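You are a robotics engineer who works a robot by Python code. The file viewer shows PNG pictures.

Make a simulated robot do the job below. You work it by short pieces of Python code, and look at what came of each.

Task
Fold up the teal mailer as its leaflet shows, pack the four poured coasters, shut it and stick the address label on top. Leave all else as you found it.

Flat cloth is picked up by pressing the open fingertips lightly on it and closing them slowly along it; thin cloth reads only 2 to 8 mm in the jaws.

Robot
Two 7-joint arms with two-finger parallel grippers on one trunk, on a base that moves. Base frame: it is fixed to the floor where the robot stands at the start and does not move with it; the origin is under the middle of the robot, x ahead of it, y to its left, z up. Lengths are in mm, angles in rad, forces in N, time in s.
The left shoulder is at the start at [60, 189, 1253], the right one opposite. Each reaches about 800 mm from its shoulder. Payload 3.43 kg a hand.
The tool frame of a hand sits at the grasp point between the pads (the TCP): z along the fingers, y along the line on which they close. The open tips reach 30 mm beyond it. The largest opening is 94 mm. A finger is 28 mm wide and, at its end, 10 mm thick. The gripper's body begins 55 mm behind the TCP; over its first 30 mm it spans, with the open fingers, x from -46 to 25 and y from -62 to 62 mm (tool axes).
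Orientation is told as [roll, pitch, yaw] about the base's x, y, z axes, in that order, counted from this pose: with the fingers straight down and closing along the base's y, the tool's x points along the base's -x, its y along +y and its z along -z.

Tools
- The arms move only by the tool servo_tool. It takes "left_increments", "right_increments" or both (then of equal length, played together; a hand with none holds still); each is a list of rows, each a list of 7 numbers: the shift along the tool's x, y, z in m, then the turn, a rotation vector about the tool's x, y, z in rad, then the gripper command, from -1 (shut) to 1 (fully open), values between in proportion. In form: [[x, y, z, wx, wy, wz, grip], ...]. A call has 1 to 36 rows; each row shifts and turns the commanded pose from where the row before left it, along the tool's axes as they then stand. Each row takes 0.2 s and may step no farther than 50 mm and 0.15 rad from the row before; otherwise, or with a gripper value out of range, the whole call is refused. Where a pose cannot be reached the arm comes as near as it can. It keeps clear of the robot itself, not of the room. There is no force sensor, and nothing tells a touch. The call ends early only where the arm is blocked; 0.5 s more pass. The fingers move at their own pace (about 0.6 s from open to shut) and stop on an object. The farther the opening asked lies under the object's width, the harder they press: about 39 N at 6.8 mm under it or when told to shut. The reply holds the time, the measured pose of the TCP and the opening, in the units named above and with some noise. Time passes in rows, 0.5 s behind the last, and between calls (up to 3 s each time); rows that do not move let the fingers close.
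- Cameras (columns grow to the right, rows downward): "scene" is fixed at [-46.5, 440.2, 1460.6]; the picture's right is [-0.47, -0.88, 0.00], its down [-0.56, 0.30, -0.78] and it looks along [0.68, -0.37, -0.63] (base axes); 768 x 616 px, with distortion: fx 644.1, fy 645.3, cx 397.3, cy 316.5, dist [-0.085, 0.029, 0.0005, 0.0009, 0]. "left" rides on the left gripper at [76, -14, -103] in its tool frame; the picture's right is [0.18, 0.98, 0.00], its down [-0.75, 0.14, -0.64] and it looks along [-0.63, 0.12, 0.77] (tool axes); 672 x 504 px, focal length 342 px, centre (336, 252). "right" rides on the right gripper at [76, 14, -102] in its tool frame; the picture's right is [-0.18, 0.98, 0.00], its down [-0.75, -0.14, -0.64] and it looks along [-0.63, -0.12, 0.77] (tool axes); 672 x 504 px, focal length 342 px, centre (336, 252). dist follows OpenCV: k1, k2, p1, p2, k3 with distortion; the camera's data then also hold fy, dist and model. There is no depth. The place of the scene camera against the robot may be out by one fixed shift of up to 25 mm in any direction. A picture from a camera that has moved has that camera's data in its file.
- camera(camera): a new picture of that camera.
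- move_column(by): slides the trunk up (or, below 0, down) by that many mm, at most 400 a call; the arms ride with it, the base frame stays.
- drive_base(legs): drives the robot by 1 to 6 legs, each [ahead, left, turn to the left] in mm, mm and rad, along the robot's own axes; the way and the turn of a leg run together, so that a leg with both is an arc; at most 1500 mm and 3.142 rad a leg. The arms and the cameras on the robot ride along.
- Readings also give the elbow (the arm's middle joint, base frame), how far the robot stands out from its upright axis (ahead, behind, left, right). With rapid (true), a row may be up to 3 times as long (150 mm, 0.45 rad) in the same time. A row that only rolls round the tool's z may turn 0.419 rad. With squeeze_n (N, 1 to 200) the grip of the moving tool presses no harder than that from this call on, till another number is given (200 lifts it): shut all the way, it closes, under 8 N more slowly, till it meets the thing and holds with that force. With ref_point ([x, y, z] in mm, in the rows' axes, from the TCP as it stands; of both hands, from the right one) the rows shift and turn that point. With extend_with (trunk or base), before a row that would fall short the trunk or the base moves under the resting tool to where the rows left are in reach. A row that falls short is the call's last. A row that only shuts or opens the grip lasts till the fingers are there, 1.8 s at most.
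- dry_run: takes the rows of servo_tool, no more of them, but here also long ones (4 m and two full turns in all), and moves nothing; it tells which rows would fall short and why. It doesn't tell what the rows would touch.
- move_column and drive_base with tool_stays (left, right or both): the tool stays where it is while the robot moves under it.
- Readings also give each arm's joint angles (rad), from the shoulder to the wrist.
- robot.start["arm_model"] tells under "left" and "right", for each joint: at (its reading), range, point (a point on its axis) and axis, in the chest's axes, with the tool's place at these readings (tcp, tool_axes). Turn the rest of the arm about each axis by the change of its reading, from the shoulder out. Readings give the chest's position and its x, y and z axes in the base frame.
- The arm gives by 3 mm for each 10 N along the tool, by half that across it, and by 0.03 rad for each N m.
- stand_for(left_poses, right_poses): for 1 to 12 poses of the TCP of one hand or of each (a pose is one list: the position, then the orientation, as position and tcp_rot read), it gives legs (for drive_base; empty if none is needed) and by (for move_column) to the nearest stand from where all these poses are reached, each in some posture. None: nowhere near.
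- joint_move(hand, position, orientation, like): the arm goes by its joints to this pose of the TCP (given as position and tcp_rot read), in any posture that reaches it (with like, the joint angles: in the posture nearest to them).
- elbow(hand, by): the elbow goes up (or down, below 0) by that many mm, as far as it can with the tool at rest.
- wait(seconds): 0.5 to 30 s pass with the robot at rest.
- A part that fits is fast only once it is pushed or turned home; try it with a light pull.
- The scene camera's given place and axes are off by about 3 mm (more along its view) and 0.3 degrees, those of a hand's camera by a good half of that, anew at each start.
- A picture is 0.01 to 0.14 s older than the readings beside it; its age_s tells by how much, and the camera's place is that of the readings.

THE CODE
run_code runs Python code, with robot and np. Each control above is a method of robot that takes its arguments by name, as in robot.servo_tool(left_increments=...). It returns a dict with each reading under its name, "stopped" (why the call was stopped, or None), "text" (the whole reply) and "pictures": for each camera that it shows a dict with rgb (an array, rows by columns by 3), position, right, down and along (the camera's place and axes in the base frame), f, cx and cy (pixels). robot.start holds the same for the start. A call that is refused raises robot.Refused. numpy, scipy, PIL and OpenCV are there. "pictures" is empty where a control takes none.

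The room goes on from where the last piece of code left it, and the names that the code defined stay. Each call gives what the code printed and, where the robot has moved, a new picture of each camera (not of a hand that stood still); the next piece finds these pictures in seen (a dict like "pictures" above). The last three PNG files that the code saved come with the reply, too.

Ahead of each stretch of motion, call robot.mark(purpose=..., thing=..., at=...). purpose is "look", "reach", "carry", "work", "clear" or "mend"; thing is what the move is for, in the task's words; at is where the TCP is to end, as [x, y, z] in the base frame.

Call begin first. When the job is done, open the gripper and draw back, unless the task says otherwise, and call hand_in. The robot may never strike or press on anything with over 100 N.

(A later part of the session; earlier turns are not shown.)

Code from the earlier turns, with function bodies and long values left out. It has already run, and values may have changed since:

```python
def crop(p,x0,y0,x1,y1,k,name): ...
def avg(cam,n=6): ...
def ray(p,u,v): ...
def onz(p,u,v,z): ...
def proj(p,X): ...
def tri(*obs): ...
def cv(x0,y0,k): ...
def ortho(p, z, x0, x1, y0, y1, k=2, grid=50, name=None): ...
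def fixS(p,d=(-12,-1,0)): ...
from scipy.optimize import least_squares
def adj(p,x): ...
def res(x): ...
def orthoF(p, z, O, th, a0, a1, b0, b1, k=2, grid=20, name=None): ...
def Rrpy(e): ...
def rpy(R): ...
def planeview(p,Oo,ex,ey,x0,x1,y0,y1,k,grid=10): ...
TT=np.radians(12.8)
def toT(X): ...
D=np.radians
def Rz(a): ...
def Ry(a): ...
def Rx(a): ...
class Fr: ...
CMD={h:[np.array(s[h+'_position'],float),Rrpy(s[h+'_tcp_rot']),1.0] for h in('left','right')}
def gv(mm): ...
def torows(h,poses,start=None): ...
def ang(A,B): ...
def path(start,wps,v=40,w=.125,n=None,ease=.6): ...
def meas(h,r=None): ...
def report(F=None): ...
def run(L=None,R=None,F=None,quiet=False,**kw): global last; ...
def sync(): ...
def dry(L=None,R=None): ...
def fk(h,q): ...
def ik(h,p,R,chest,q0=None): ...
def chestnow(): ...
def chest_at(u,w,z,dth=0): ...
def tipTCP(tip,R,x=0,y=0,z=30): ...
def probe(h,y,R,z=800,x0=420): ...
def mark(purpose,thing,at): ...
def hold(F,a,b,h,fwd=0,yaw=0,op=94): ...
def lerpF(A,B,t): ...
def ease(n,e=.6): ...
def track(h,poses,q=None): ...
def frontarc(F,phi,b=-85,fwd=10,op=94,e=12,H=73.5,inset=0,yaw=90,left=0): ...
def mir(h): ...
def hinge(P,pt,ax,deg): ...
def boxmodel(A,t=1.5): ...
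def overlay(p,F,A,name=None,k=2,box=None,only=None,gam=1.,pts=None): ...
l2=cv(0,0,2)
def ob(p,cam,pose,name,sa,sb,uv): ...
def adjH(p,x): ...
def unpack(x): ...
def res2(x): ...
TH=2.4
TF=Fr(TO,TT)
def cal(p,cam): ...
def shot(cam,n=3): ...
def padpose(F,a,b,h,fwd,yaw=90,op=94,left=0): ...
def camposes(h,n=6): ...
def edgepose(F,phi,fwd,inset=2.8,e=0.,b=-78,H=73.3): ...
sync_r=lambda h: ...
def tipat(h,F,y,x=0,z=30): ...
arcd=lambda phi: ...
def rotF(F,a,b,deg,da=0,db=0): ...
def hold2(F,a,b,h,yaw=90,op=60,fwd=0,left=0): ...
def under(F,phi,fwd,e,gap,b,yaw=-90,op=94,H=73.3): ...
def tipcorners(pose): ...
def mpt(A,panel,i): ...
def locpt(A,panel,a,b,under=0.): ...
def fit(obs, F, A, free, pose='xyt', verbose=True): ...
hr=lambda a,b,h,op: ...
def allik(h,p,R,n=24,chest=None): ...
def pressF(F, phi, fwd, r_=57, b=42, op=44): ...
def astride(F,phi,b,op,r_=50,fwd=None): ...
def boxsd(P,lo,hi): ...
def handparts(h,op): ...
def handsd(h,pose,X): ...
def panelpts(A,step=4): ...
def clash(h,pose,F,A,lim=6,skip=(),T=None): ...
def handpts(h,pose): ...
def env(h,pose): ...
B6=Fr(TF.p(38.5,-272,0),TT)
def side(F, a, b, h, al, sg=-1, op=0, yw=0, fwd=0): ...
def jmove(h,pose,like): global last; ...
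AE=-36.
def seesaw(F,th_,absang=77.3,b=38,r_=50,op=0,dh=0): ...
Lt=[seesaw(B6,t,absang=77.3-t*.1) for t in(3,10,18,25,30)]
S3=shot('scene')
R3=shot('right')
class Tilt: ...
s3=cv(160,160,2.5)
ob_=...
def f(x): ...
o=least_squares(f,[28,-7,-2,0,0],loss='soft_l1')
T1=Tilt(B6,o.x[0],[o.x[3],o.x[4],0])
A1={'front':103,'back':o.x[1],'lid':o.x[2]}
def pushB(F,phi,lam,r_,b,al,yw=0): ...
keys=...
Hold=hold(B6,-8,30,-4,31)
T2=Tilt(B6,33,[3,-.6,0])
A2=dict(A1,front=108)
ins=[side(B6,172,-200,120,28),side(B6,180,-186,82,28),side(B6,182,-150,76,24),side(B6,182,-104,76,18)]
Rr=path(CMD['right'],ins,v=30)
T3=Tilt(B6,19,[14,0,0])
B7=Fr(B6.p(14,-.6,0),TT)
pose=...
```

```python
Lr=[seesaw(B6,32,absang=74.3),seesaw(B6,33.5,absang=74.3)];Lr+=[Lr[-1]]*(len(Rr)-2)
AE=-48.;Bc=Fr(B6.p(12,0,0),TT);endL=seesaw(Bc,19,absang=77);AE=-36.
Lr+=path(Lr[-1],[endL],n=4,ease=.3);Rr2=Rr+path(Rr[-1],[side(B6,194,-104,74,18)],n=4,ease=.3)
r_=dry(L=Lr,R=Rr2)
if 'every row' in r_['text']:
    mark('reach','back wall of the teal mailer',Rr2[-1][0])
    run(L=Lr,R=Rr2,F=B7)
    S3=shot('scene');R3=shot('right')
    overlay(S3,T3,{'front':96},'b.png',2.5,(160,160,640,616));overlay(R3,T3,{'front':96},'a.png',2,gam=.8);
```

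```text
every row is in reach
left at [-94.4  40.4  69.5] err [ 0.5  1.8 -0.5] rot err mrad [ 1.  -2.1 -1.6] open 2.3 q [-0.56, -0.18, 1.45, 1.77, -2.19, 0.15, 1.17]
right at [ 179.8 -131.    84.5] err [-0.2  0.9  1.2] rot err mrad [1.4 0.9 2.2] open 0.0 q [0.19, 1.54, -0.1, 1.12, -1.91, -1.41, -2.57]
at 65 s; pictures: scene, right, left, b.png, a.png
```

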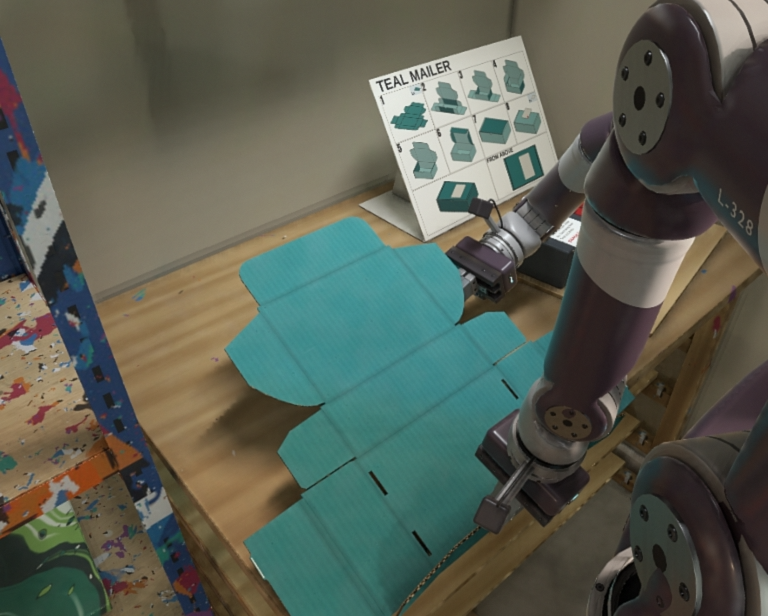

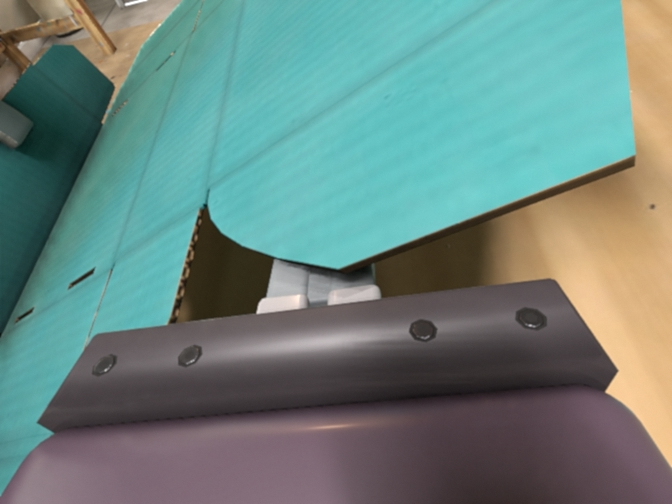

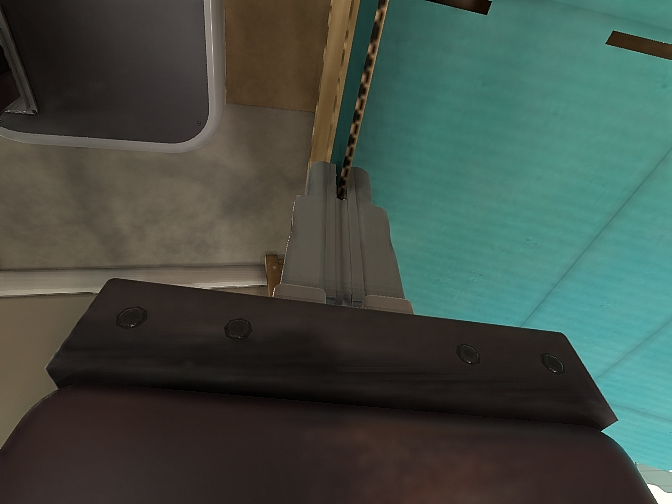

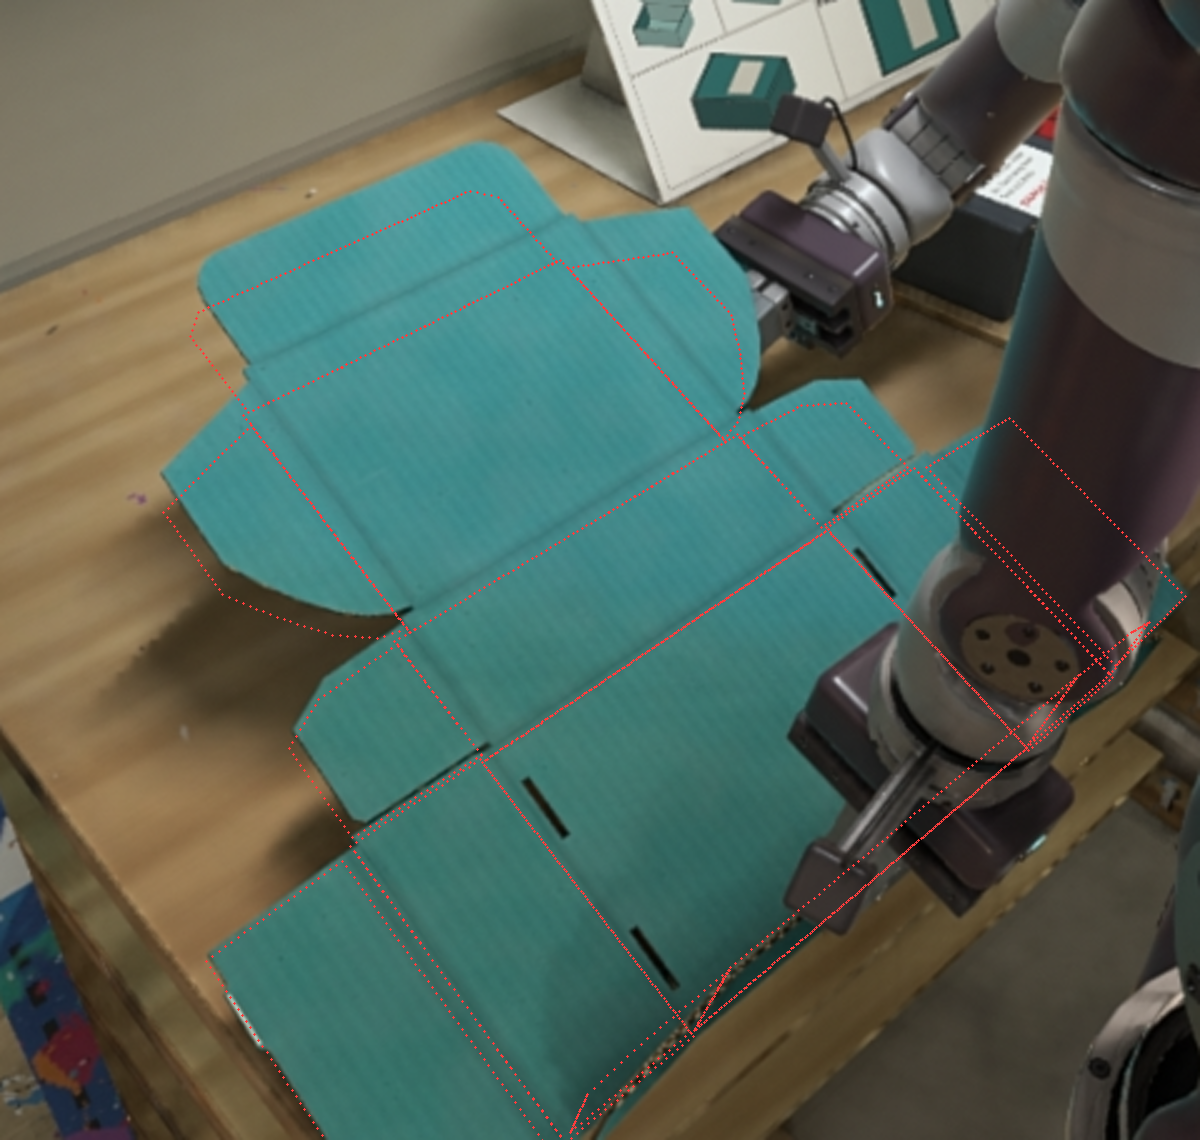

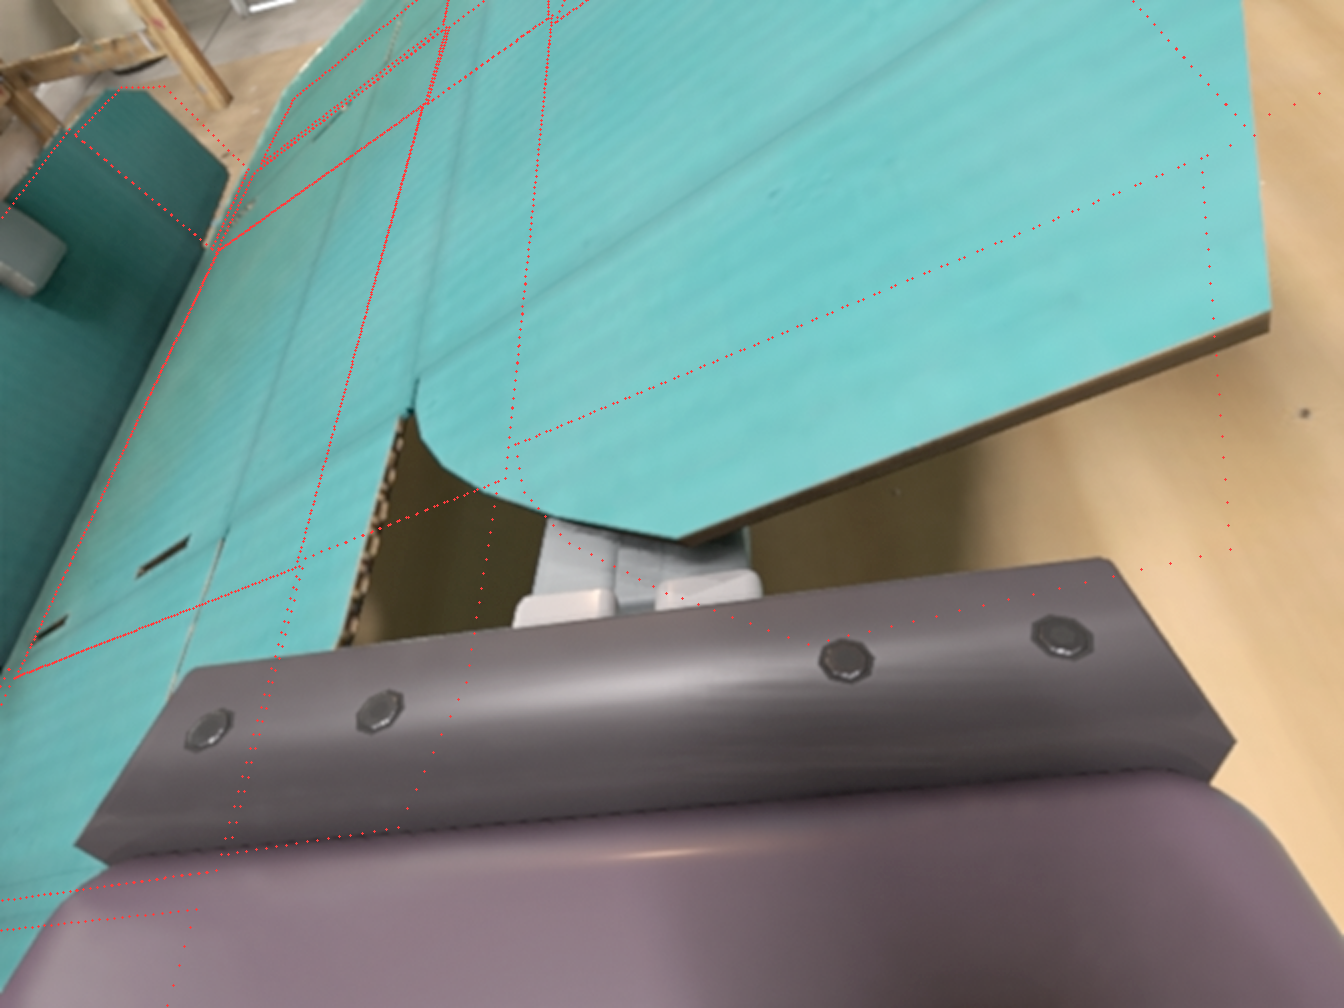

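```python
AE=-48.;endL=seesaw(Bc,11.5,absang=72);AE=-36.
Rr=path(CMD['right'],[side(B7,186,-128,45,26),side(B7,188,-142,22,33)],n=5,ease=.3)
Lr=path(CMD['left'],[endL],n=5,ease=.3)
print([env('right',x) for x in Rr])
p,R,g=Lr[-1]
Hold=hold(B7,2,-18,-6.5,28)
up=(p-R[:,2]*34,R,gv(36))
L2_=[(p,R,gv(30))]+path((p,R,gv(30)),[up,hold2(B7,-50,10,88,yaw=-48,op=70,fwd=20),hold(B7,-4,-14,48,27),hold(B7,2,-18,16,28)])+[hold(B7,2,-18,h,28) for h in(6,-1,-6.5)]
T4=Tilt(B6,11.5,[14,0,0]);
for x in L2_: print(B7.inv(x[0]),round((x[2]+1)*47),clash('left',x,B6,{'front':77},7,T=T4.T))
r_=dry(L=Lr+L2_,R=Rr);print(np.round(track('left',Lr+L2_)[::2],2).tolist())
```

```text
[(51, 22, 401), (39, 20, 410), (28, 19, 418), (17, 19, 424), (10, 19, 427)]
[-102.4   38.6   71.7] 30 []
[-108.8   38.9   90.6] 33 []
[-112.7   37.6  105.7] 38 []
[-108.2   33.7  109.7] 44 []
[-99.2  28.7 112.5] 49 []
[-87.7  23.2 114.5] 55 []
[-75.7  17.6 115.6] 61 []
[-65.   12.5 116.1] 67 []
[-57.2   8.3 116.1] 72 []
[-50.6   4.6 114.9] 75 []
[-44.5   1.2 112.2] 79 []
[-38.8  -2.  108.1] 82 []
[-33.1  -5.2 102.2] 86 []
[-27.4  -8.7  94.5] 89 []
[-21.4 -12.4  84.8] 93 []
[-16.3 -16.   67.3] 94 []
[-13.6 -18.   48.6] 94 []
[-13.6 -18.   38.6] 94 [('f+', 'floor', 0), ('f-', 'floor', 0)]
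[-13.6 -18.   31.6] 94 [('f+', 'floor', -3), ('f-', 'floor', -5)]
[-13.6 -18.   26.1] 94 [('f+', 'floor', -3), ('f-', 'floor', -5)]
every row is in reach
[[-0.59, -0.13, 1.4, 1.77, -2.16, 0.16, 1.17, 0.0], [-0.62, -0.2, 1.47, 1.77, -2.17, 0.2, 1.21, 0.0], [-0.65, -0.26, 1.52, 1.77, -2.18, 0.23, 1.25, 0.0], [-0.67, -0.28, 1.42, 1.88, -2.13, 0.23, 1.22, 0.0], [-0.7, -0.28, 1.31, 1.96, -2.02, 0.23, 1.29, 0.0], [-0.68, -0.23, 1.27, 1.91, -1.89, 0.22, 1.39, 0.0], [-0.66, -0.15, 1.23, 1.83, -1.77, 0.21, 1.49, 0.0], [-0.66, -0.17, 1.3, 1.74, -1.68, 0.22, 1.64, 0.0], [-0.66, -0.21, 1.42, 1.61, -1.62, 0.24, 1.82, 0.0], [-0.68, -0.23, 1.57, 1.44, -1.56, 0.27, 2.02, 0.0], [-0.69, -0.11, 1.63, 1.29, -1.73, 0.3, 2.36, 0.0], [-0.69, 0.04, 1.63, 1.21, -1.93, 0.33, 2.58, 0.0], [-0.69, 0.1, 1.63, 1.17, -1.99, 0.34, 2.65, 0.0]]
at 65 s; pictures: scene
```

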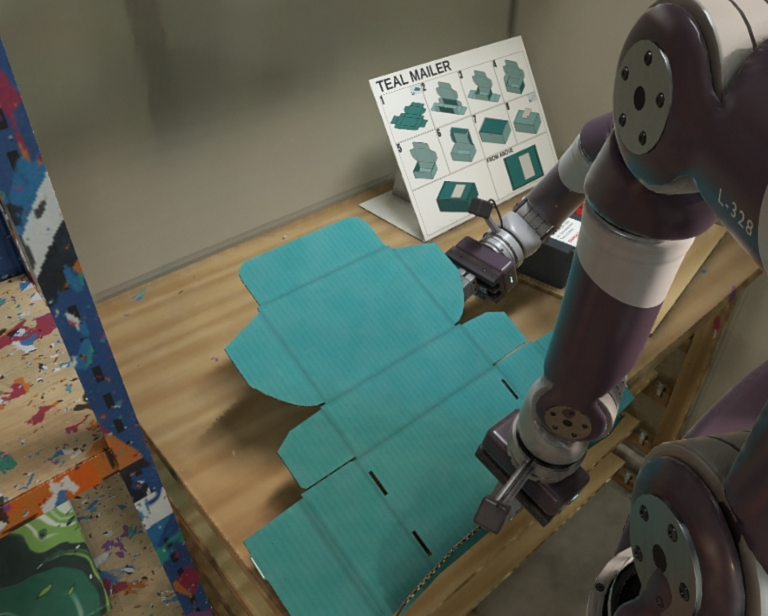

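```python
mark('work','back wall of the teal mailer',Rr[-1][0])
run(L=Lr,R=Rr,F=B7)
S3=shot('scene');R3=shot('right')
overlay(S3,T4,{'front':84},'b.png',2.5,(160,160,640,616));overlay(R3,T4,{'front':84},'a.png',2,gam=.8);
```

```text
left at [-102.1   40.5   73. ] err [0.3 1.9 1.3] rot err mrad [3.  6.2 1.4] open 2.3 q [-0.63, -0.24, 1.55, 1.76, -2.33, 0.26, 1.39]
right at [ 186.2 -169.5   36.5] err [-1.8 -2.3 -1.8] rot err mrad [3.2 0.5 2.2] open 0.0 q [0.21, 1.55, -0.02, 0.97, -2.09, -1.23, -2.48]
at 66 s; pictures: scene, right, left, b.png, a.png
```

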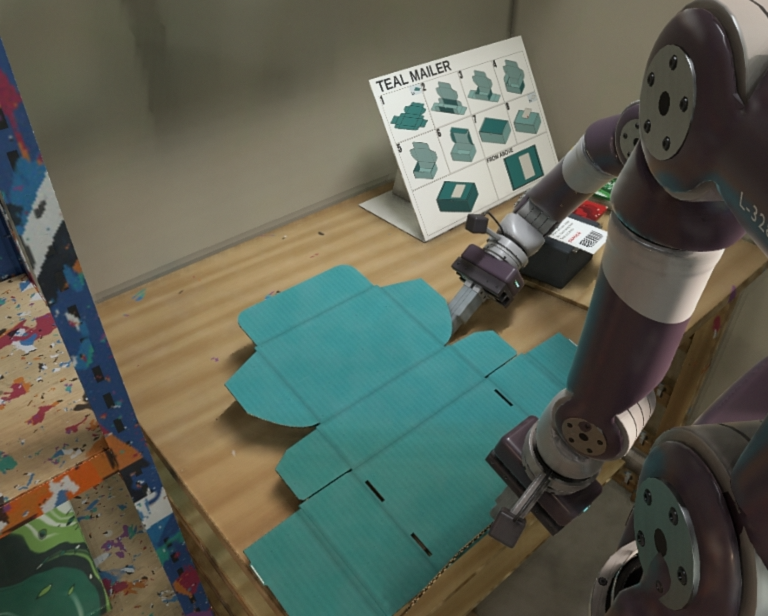

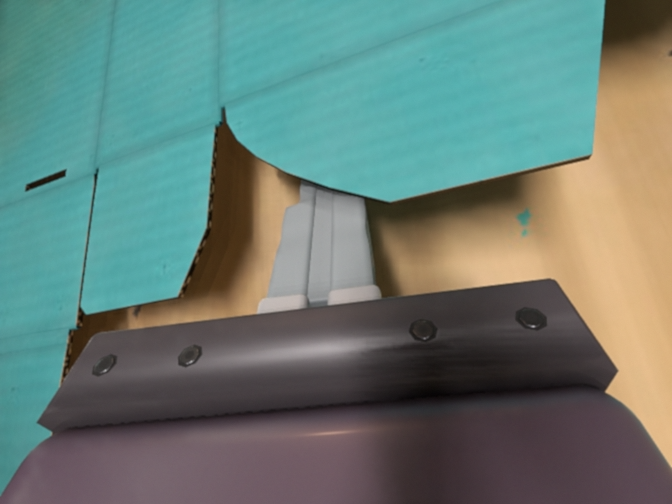

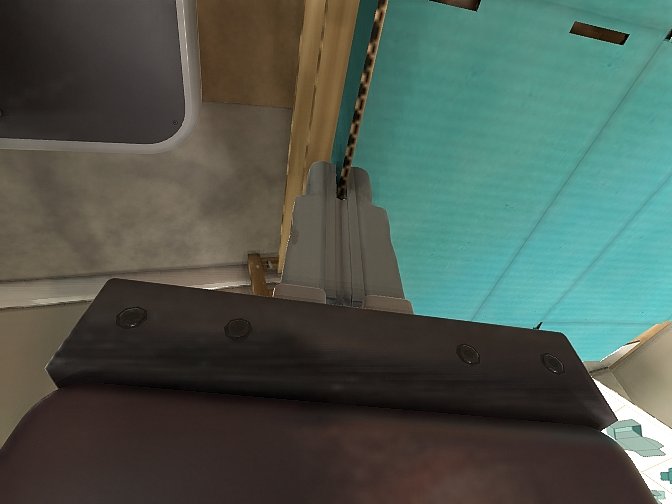

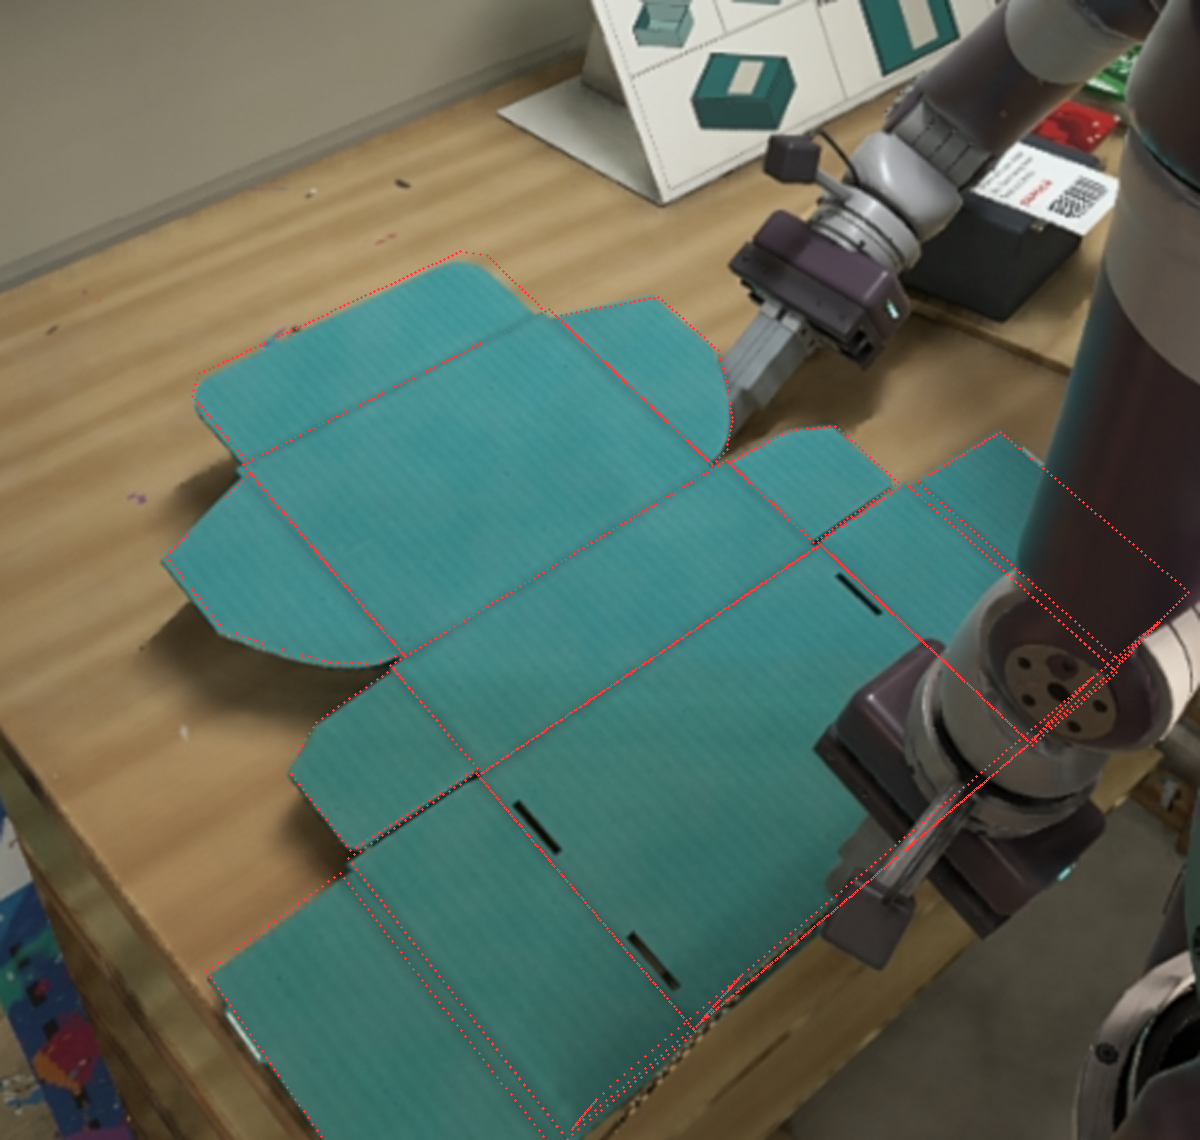

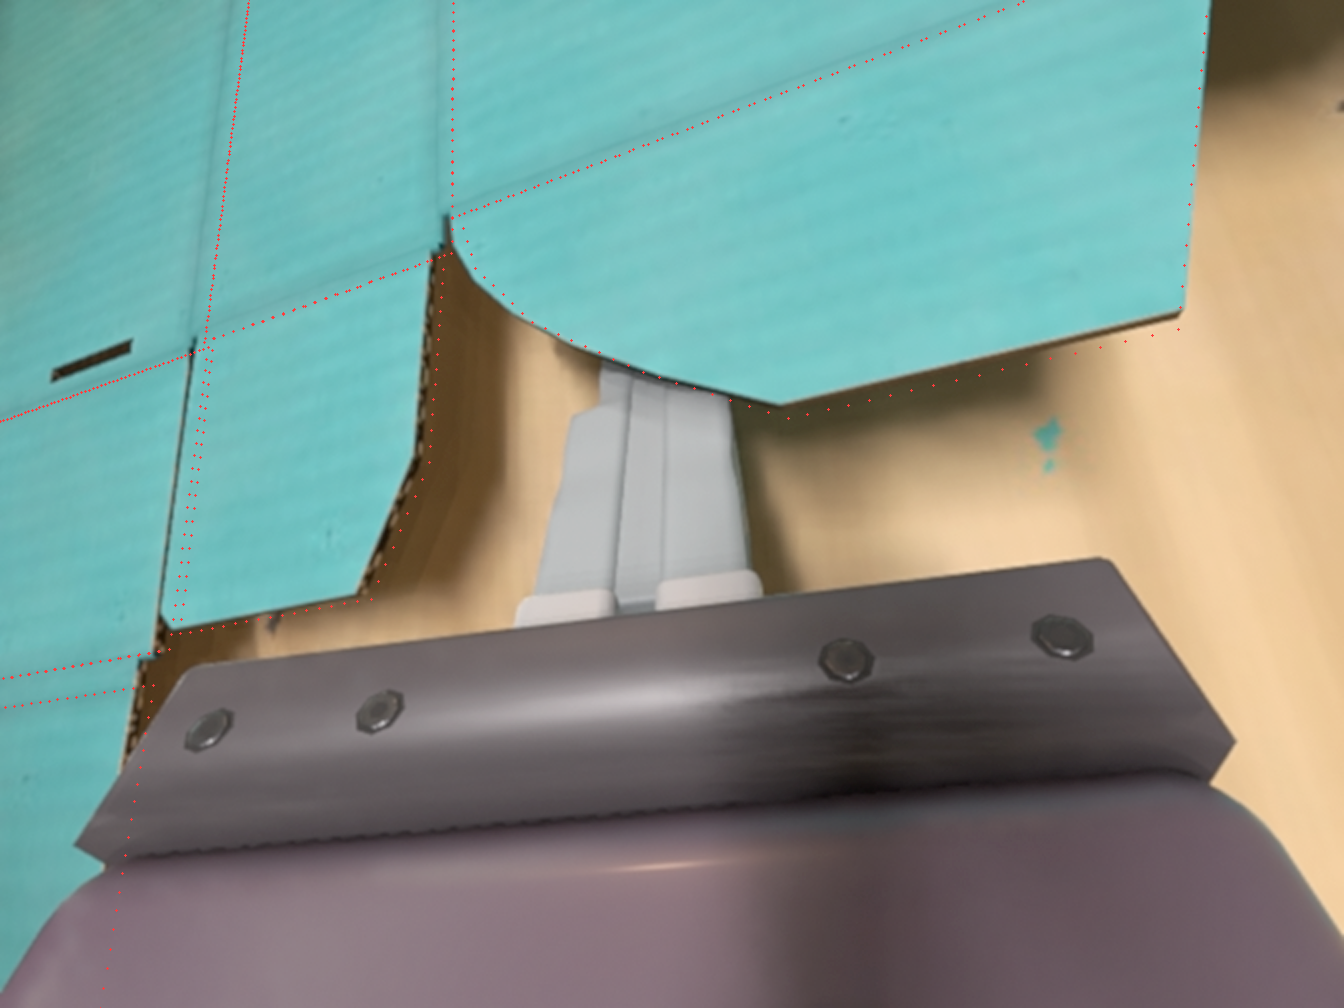

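```python
mark('reach','floor of the teal mailer',L2_[-1][0])
run(L=L2_,F=B7)
S3=shot('scene');R3=shot('right');L3=shot('left')
A={'front':77,'back':17,'lid':5,'dustR':8}
overlay(S3,B7,A,'b.png',2.5,(160,160,640,616));overlay(R3,B7,A,'a.png',2,gam=.8);overlay(L3,B7,A,'c.png',2,gam=.8);
```

```text
left at [-11.6 -16.5  35.3] err [2.  1.5 9.2] rot err mrad [ -0.9 -10.3   4.1] open 92.6 q [-0.68, 0.14, 1.54, 1.28, -2.19, 0.38, 2.84]
right at [ 185.6 -168.5   36.4] err [-2.4 -1.4 -1.9] rot err mrad [0.2 0.  3.4] open 0.0 q [0.21, 1.62, -0.17, 1.06, -2.09, -1.23, -2.48]
at 71 s; pictures: scene, left, b.png, a.png, c.png
```

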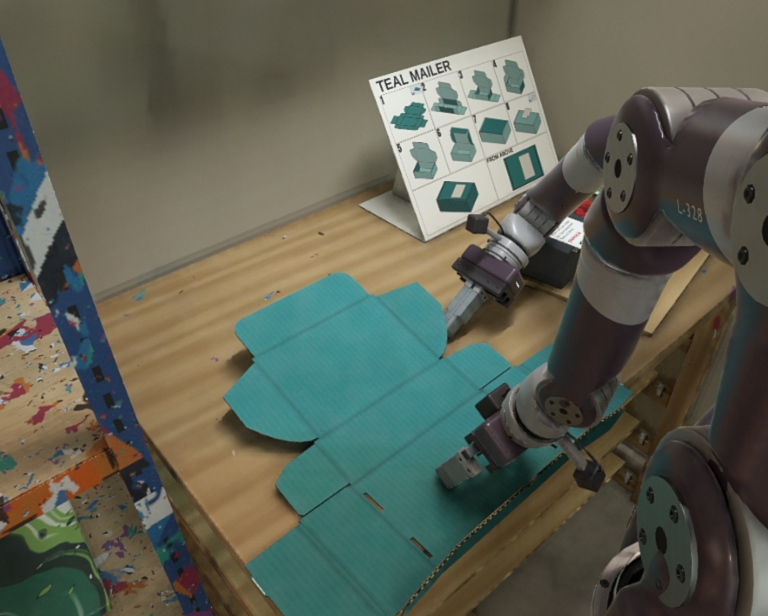

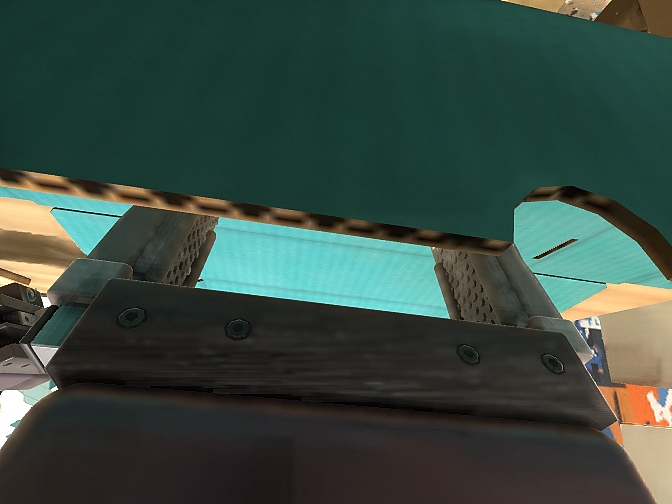

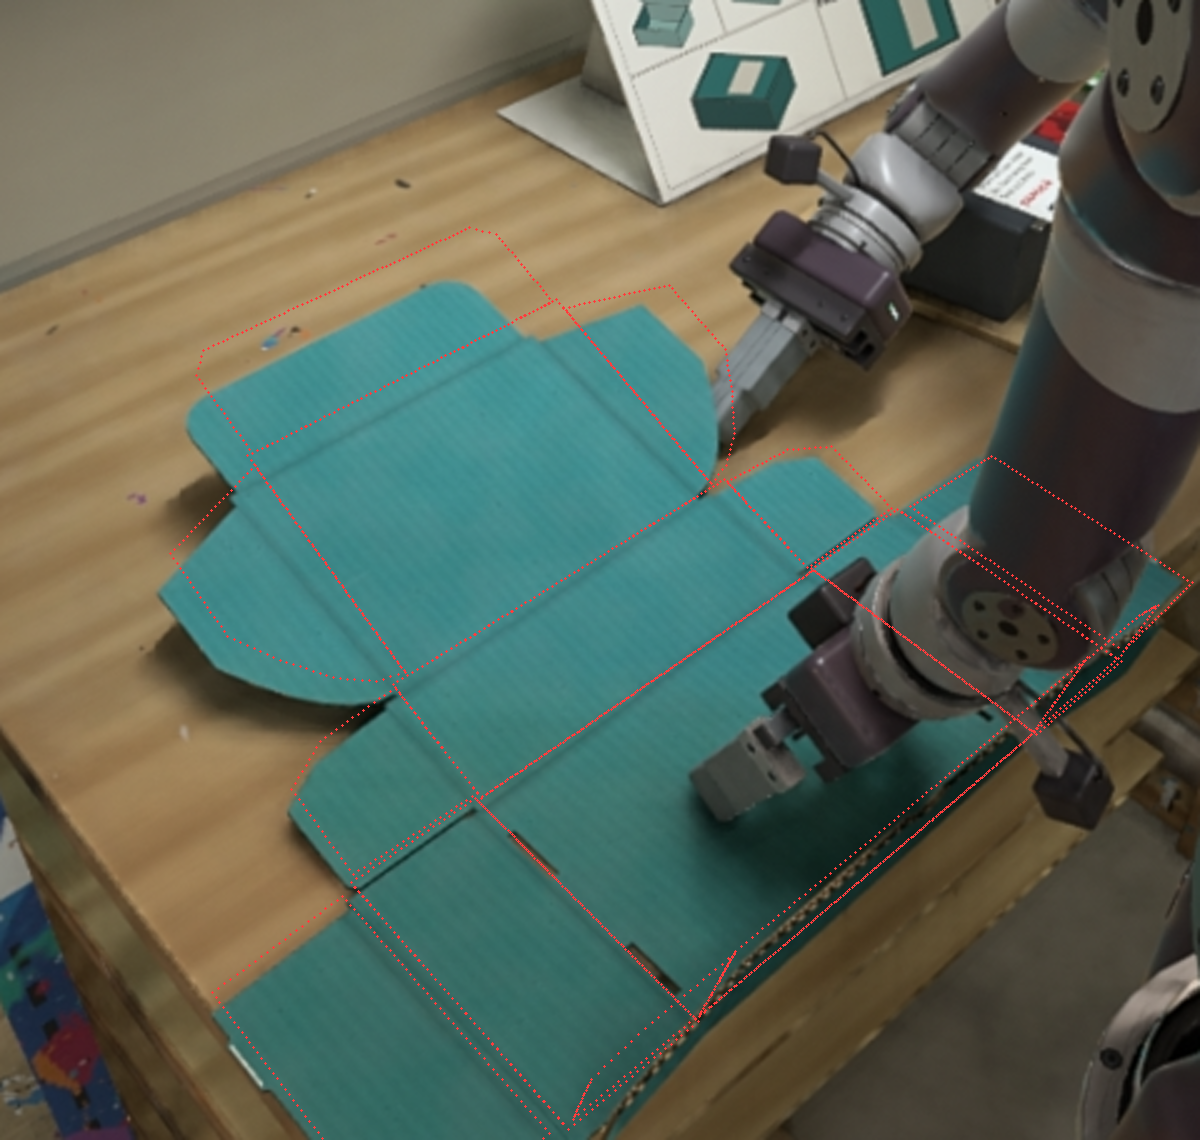

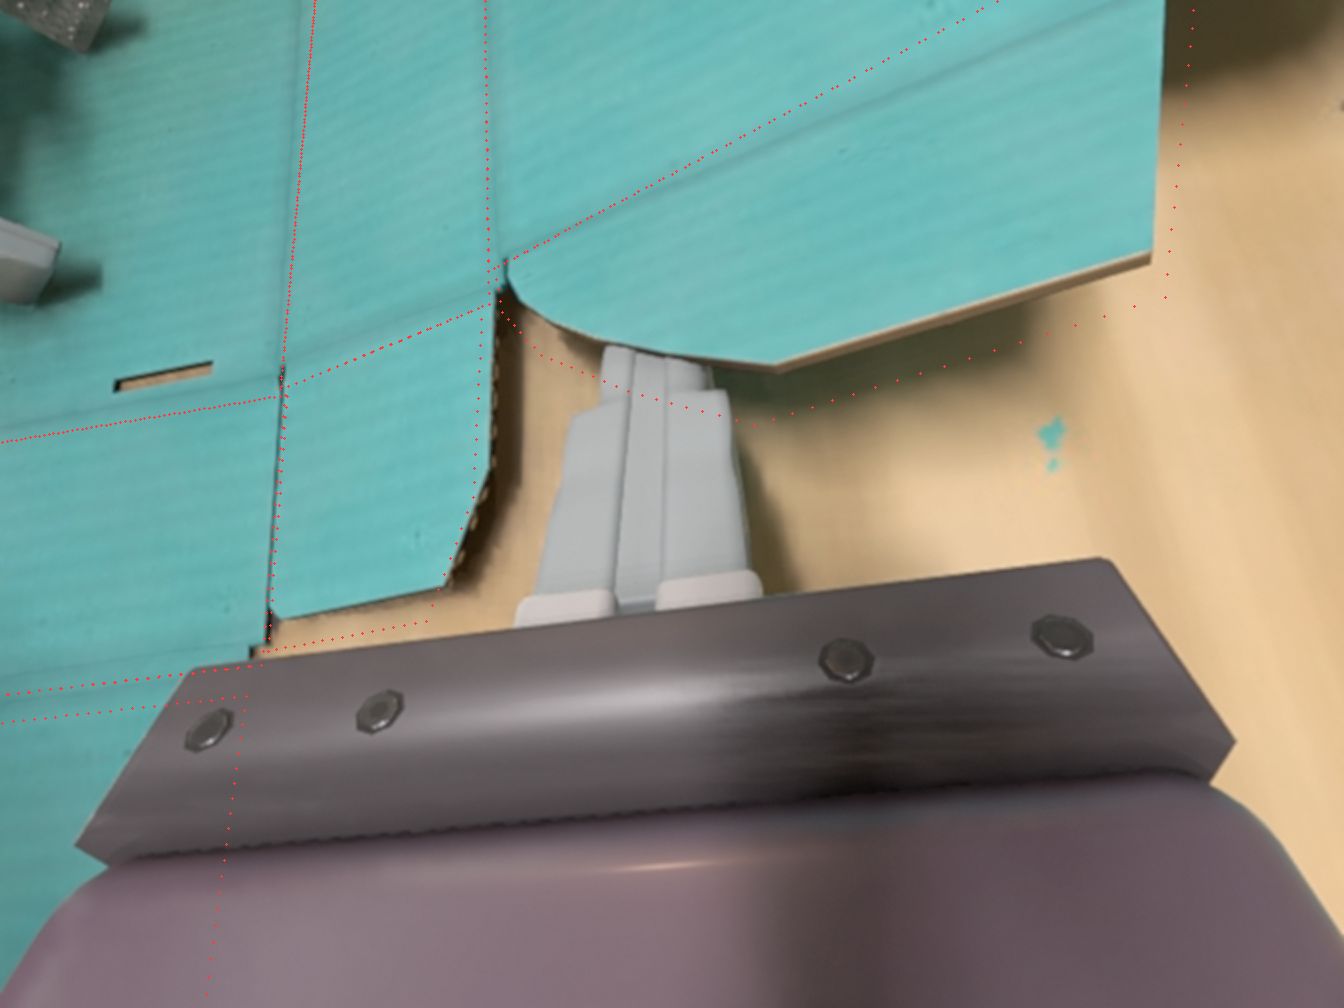

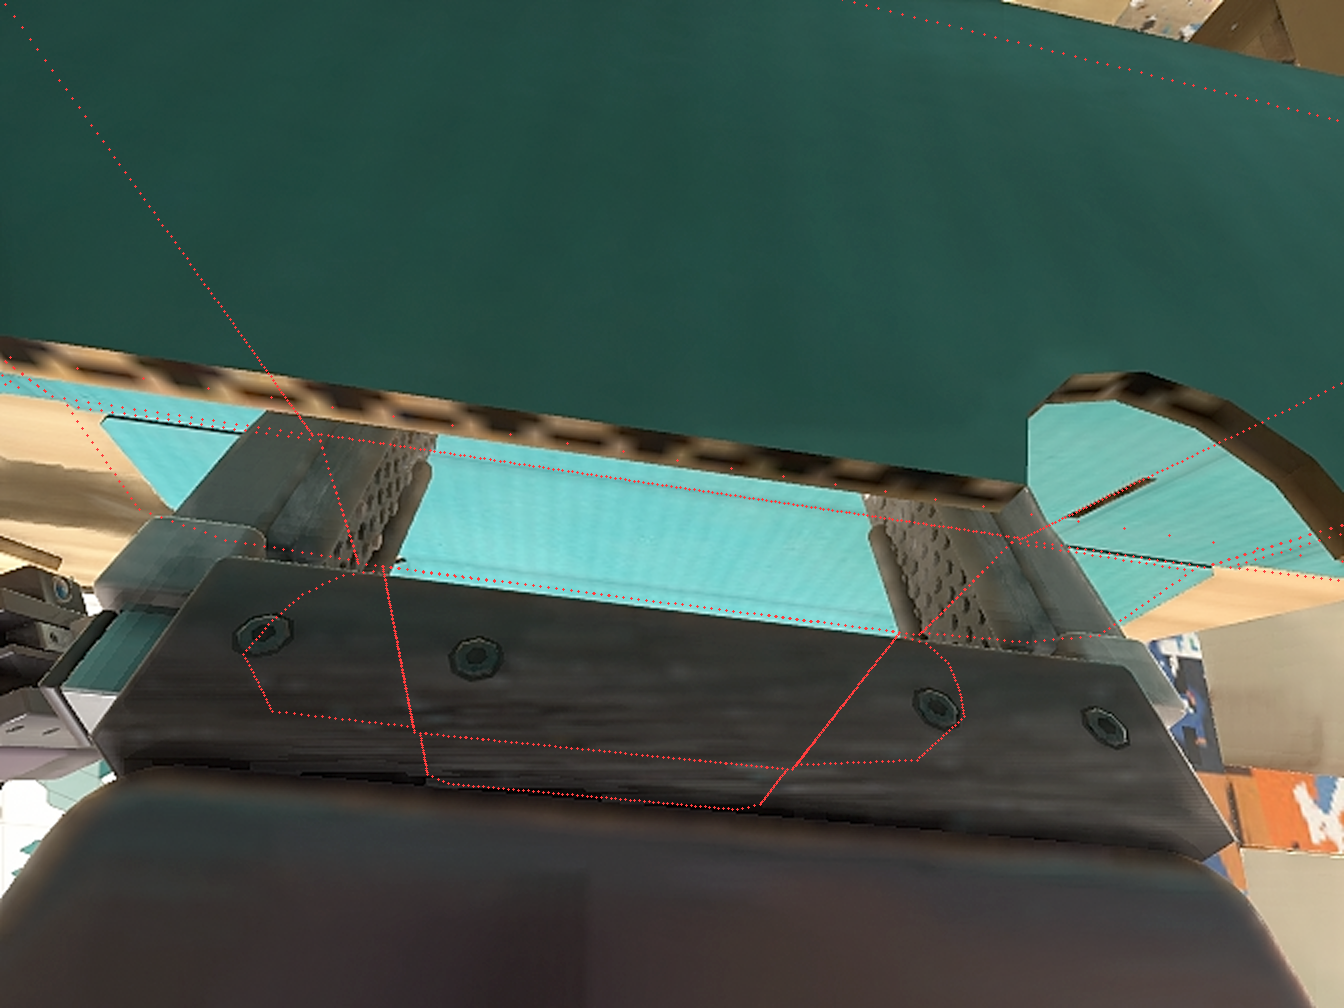

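```python
ob_=[(S3,'inL',70,268,s3(215,1012)),(S3,'beL',131,187,s3(288,812)),(S3,'dustL',269.5,171,s3(159,594)),(S3,'dustR',269.5,-171,s3(641,304)),(S3,'floor',78.3,116,s3(475,809)),(S3,'beR',131,-187,s3(820,459)),(R3,'dustR',269.5,-171,l2(1151,252)),(R3,'dustR',214,-171,l2(775,365)),(R3,'floor',78.3,-116,l2(282,368)),(R3,'beR',131,-187,l2(445,585)),(R3,'outR',77.3,-191.5,l2(252,650)),(L3,'front',-149,-11,l2(1027,488))]
B8,A=fit(ob_,B7,A,['front','back','lid','dustR']);print(TF.inv(B8.o),np.degrees(B8.th-TT))
print(tipat('right',B8,0),tipat('left',B8,47,13),tipat('left',B8,-47,13))
```

```text
shift [-3.1  4.7  0. ] rot [-0.  -0.   1.1] {'front': np.float64(77.3), 'back': np.float64(11.6), 'lid': np.float64(0.6), 'dustR': np.float64(20.6)} res [-0.6  0.2 -0.1 -1.   0.1  0.2  1.  -0.3 -0.3 -0.2 -0.5 -0.7 -0.6  1.4
 -4.  -1.3  2.3  0.2 -0.   0.3  6.4 -4.6 -0.3 -0.3]
[  49.4 -267.9    0. ] 1.1074957821677294
[ 185.7 -151.7   20.1] [-5.3 25.8  2.7] [ -6.7 -68.2   2.8]
at 71 s; pictures: none, as the robot has not moved
```

```python
keys=[(36,5,124,-104,21,0),(54,7,116,-104,18,0),(72,8,108,-104,16,0),(88,8,98,-104,16,4),(102,6,84,-104,17,8),(114,2,70,-103,20,12)]
Rr=path(CMD['right'],[side(B8,183,-128,40,27)]+[pushB(B8,*k) for k in keys],v=17)
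print(len(Rr),[env('right',x)[:2] for x in Rr])
rest=[pushB(B8,*k) for k in[(126,-10,64,-101,24,15),(137,-23,62,-99,28,17),(145,-33,61,-98,30,18)]]
r_=dry(R=Rr+rest)
if 'every row' in r_['text']:
    mark('work','back wall of the teal mailer',Rr[-1][0])
    run(R=Rr,F=B8)
    S3=shot('scene');R3=shot('right');A={'front':77,'back':114,'lid':2}
    overlay(S3,B8,A,'b.png',2.5,(160,160,640,616));overlay(R3,B8,A,'a.png',2,gam=.8)
```

```text
14 [(14, 20), (23, 22), (35, 26), (48, 30), (57, 33), (64, 35), (68, 35), (69, 36), (73, 42), (86, 55), (90, 61), (78, 53), (69, 50), (64, 48)]
every row is in reach
left at [ -9.3 -20.9  35.4] err [1.6 1.6 9.3] rot err mrad [-1.  -5.3  3.1] open 92.6 q [-0.68, 0.14, 1.54, 1.29, -2.18, 0.37, 2.84]
right at [  62.  -128.8   88. ] err [-0.4  1.8 -0.6] rot err mrad [ 1.9 -2.7 -2.8] open 0.0 q [0.19, 1.33, 0.02, 1.53, -2.06, -1.34, -2.89]
at 75 s; pictures: scene, right, b.png, a.png
```

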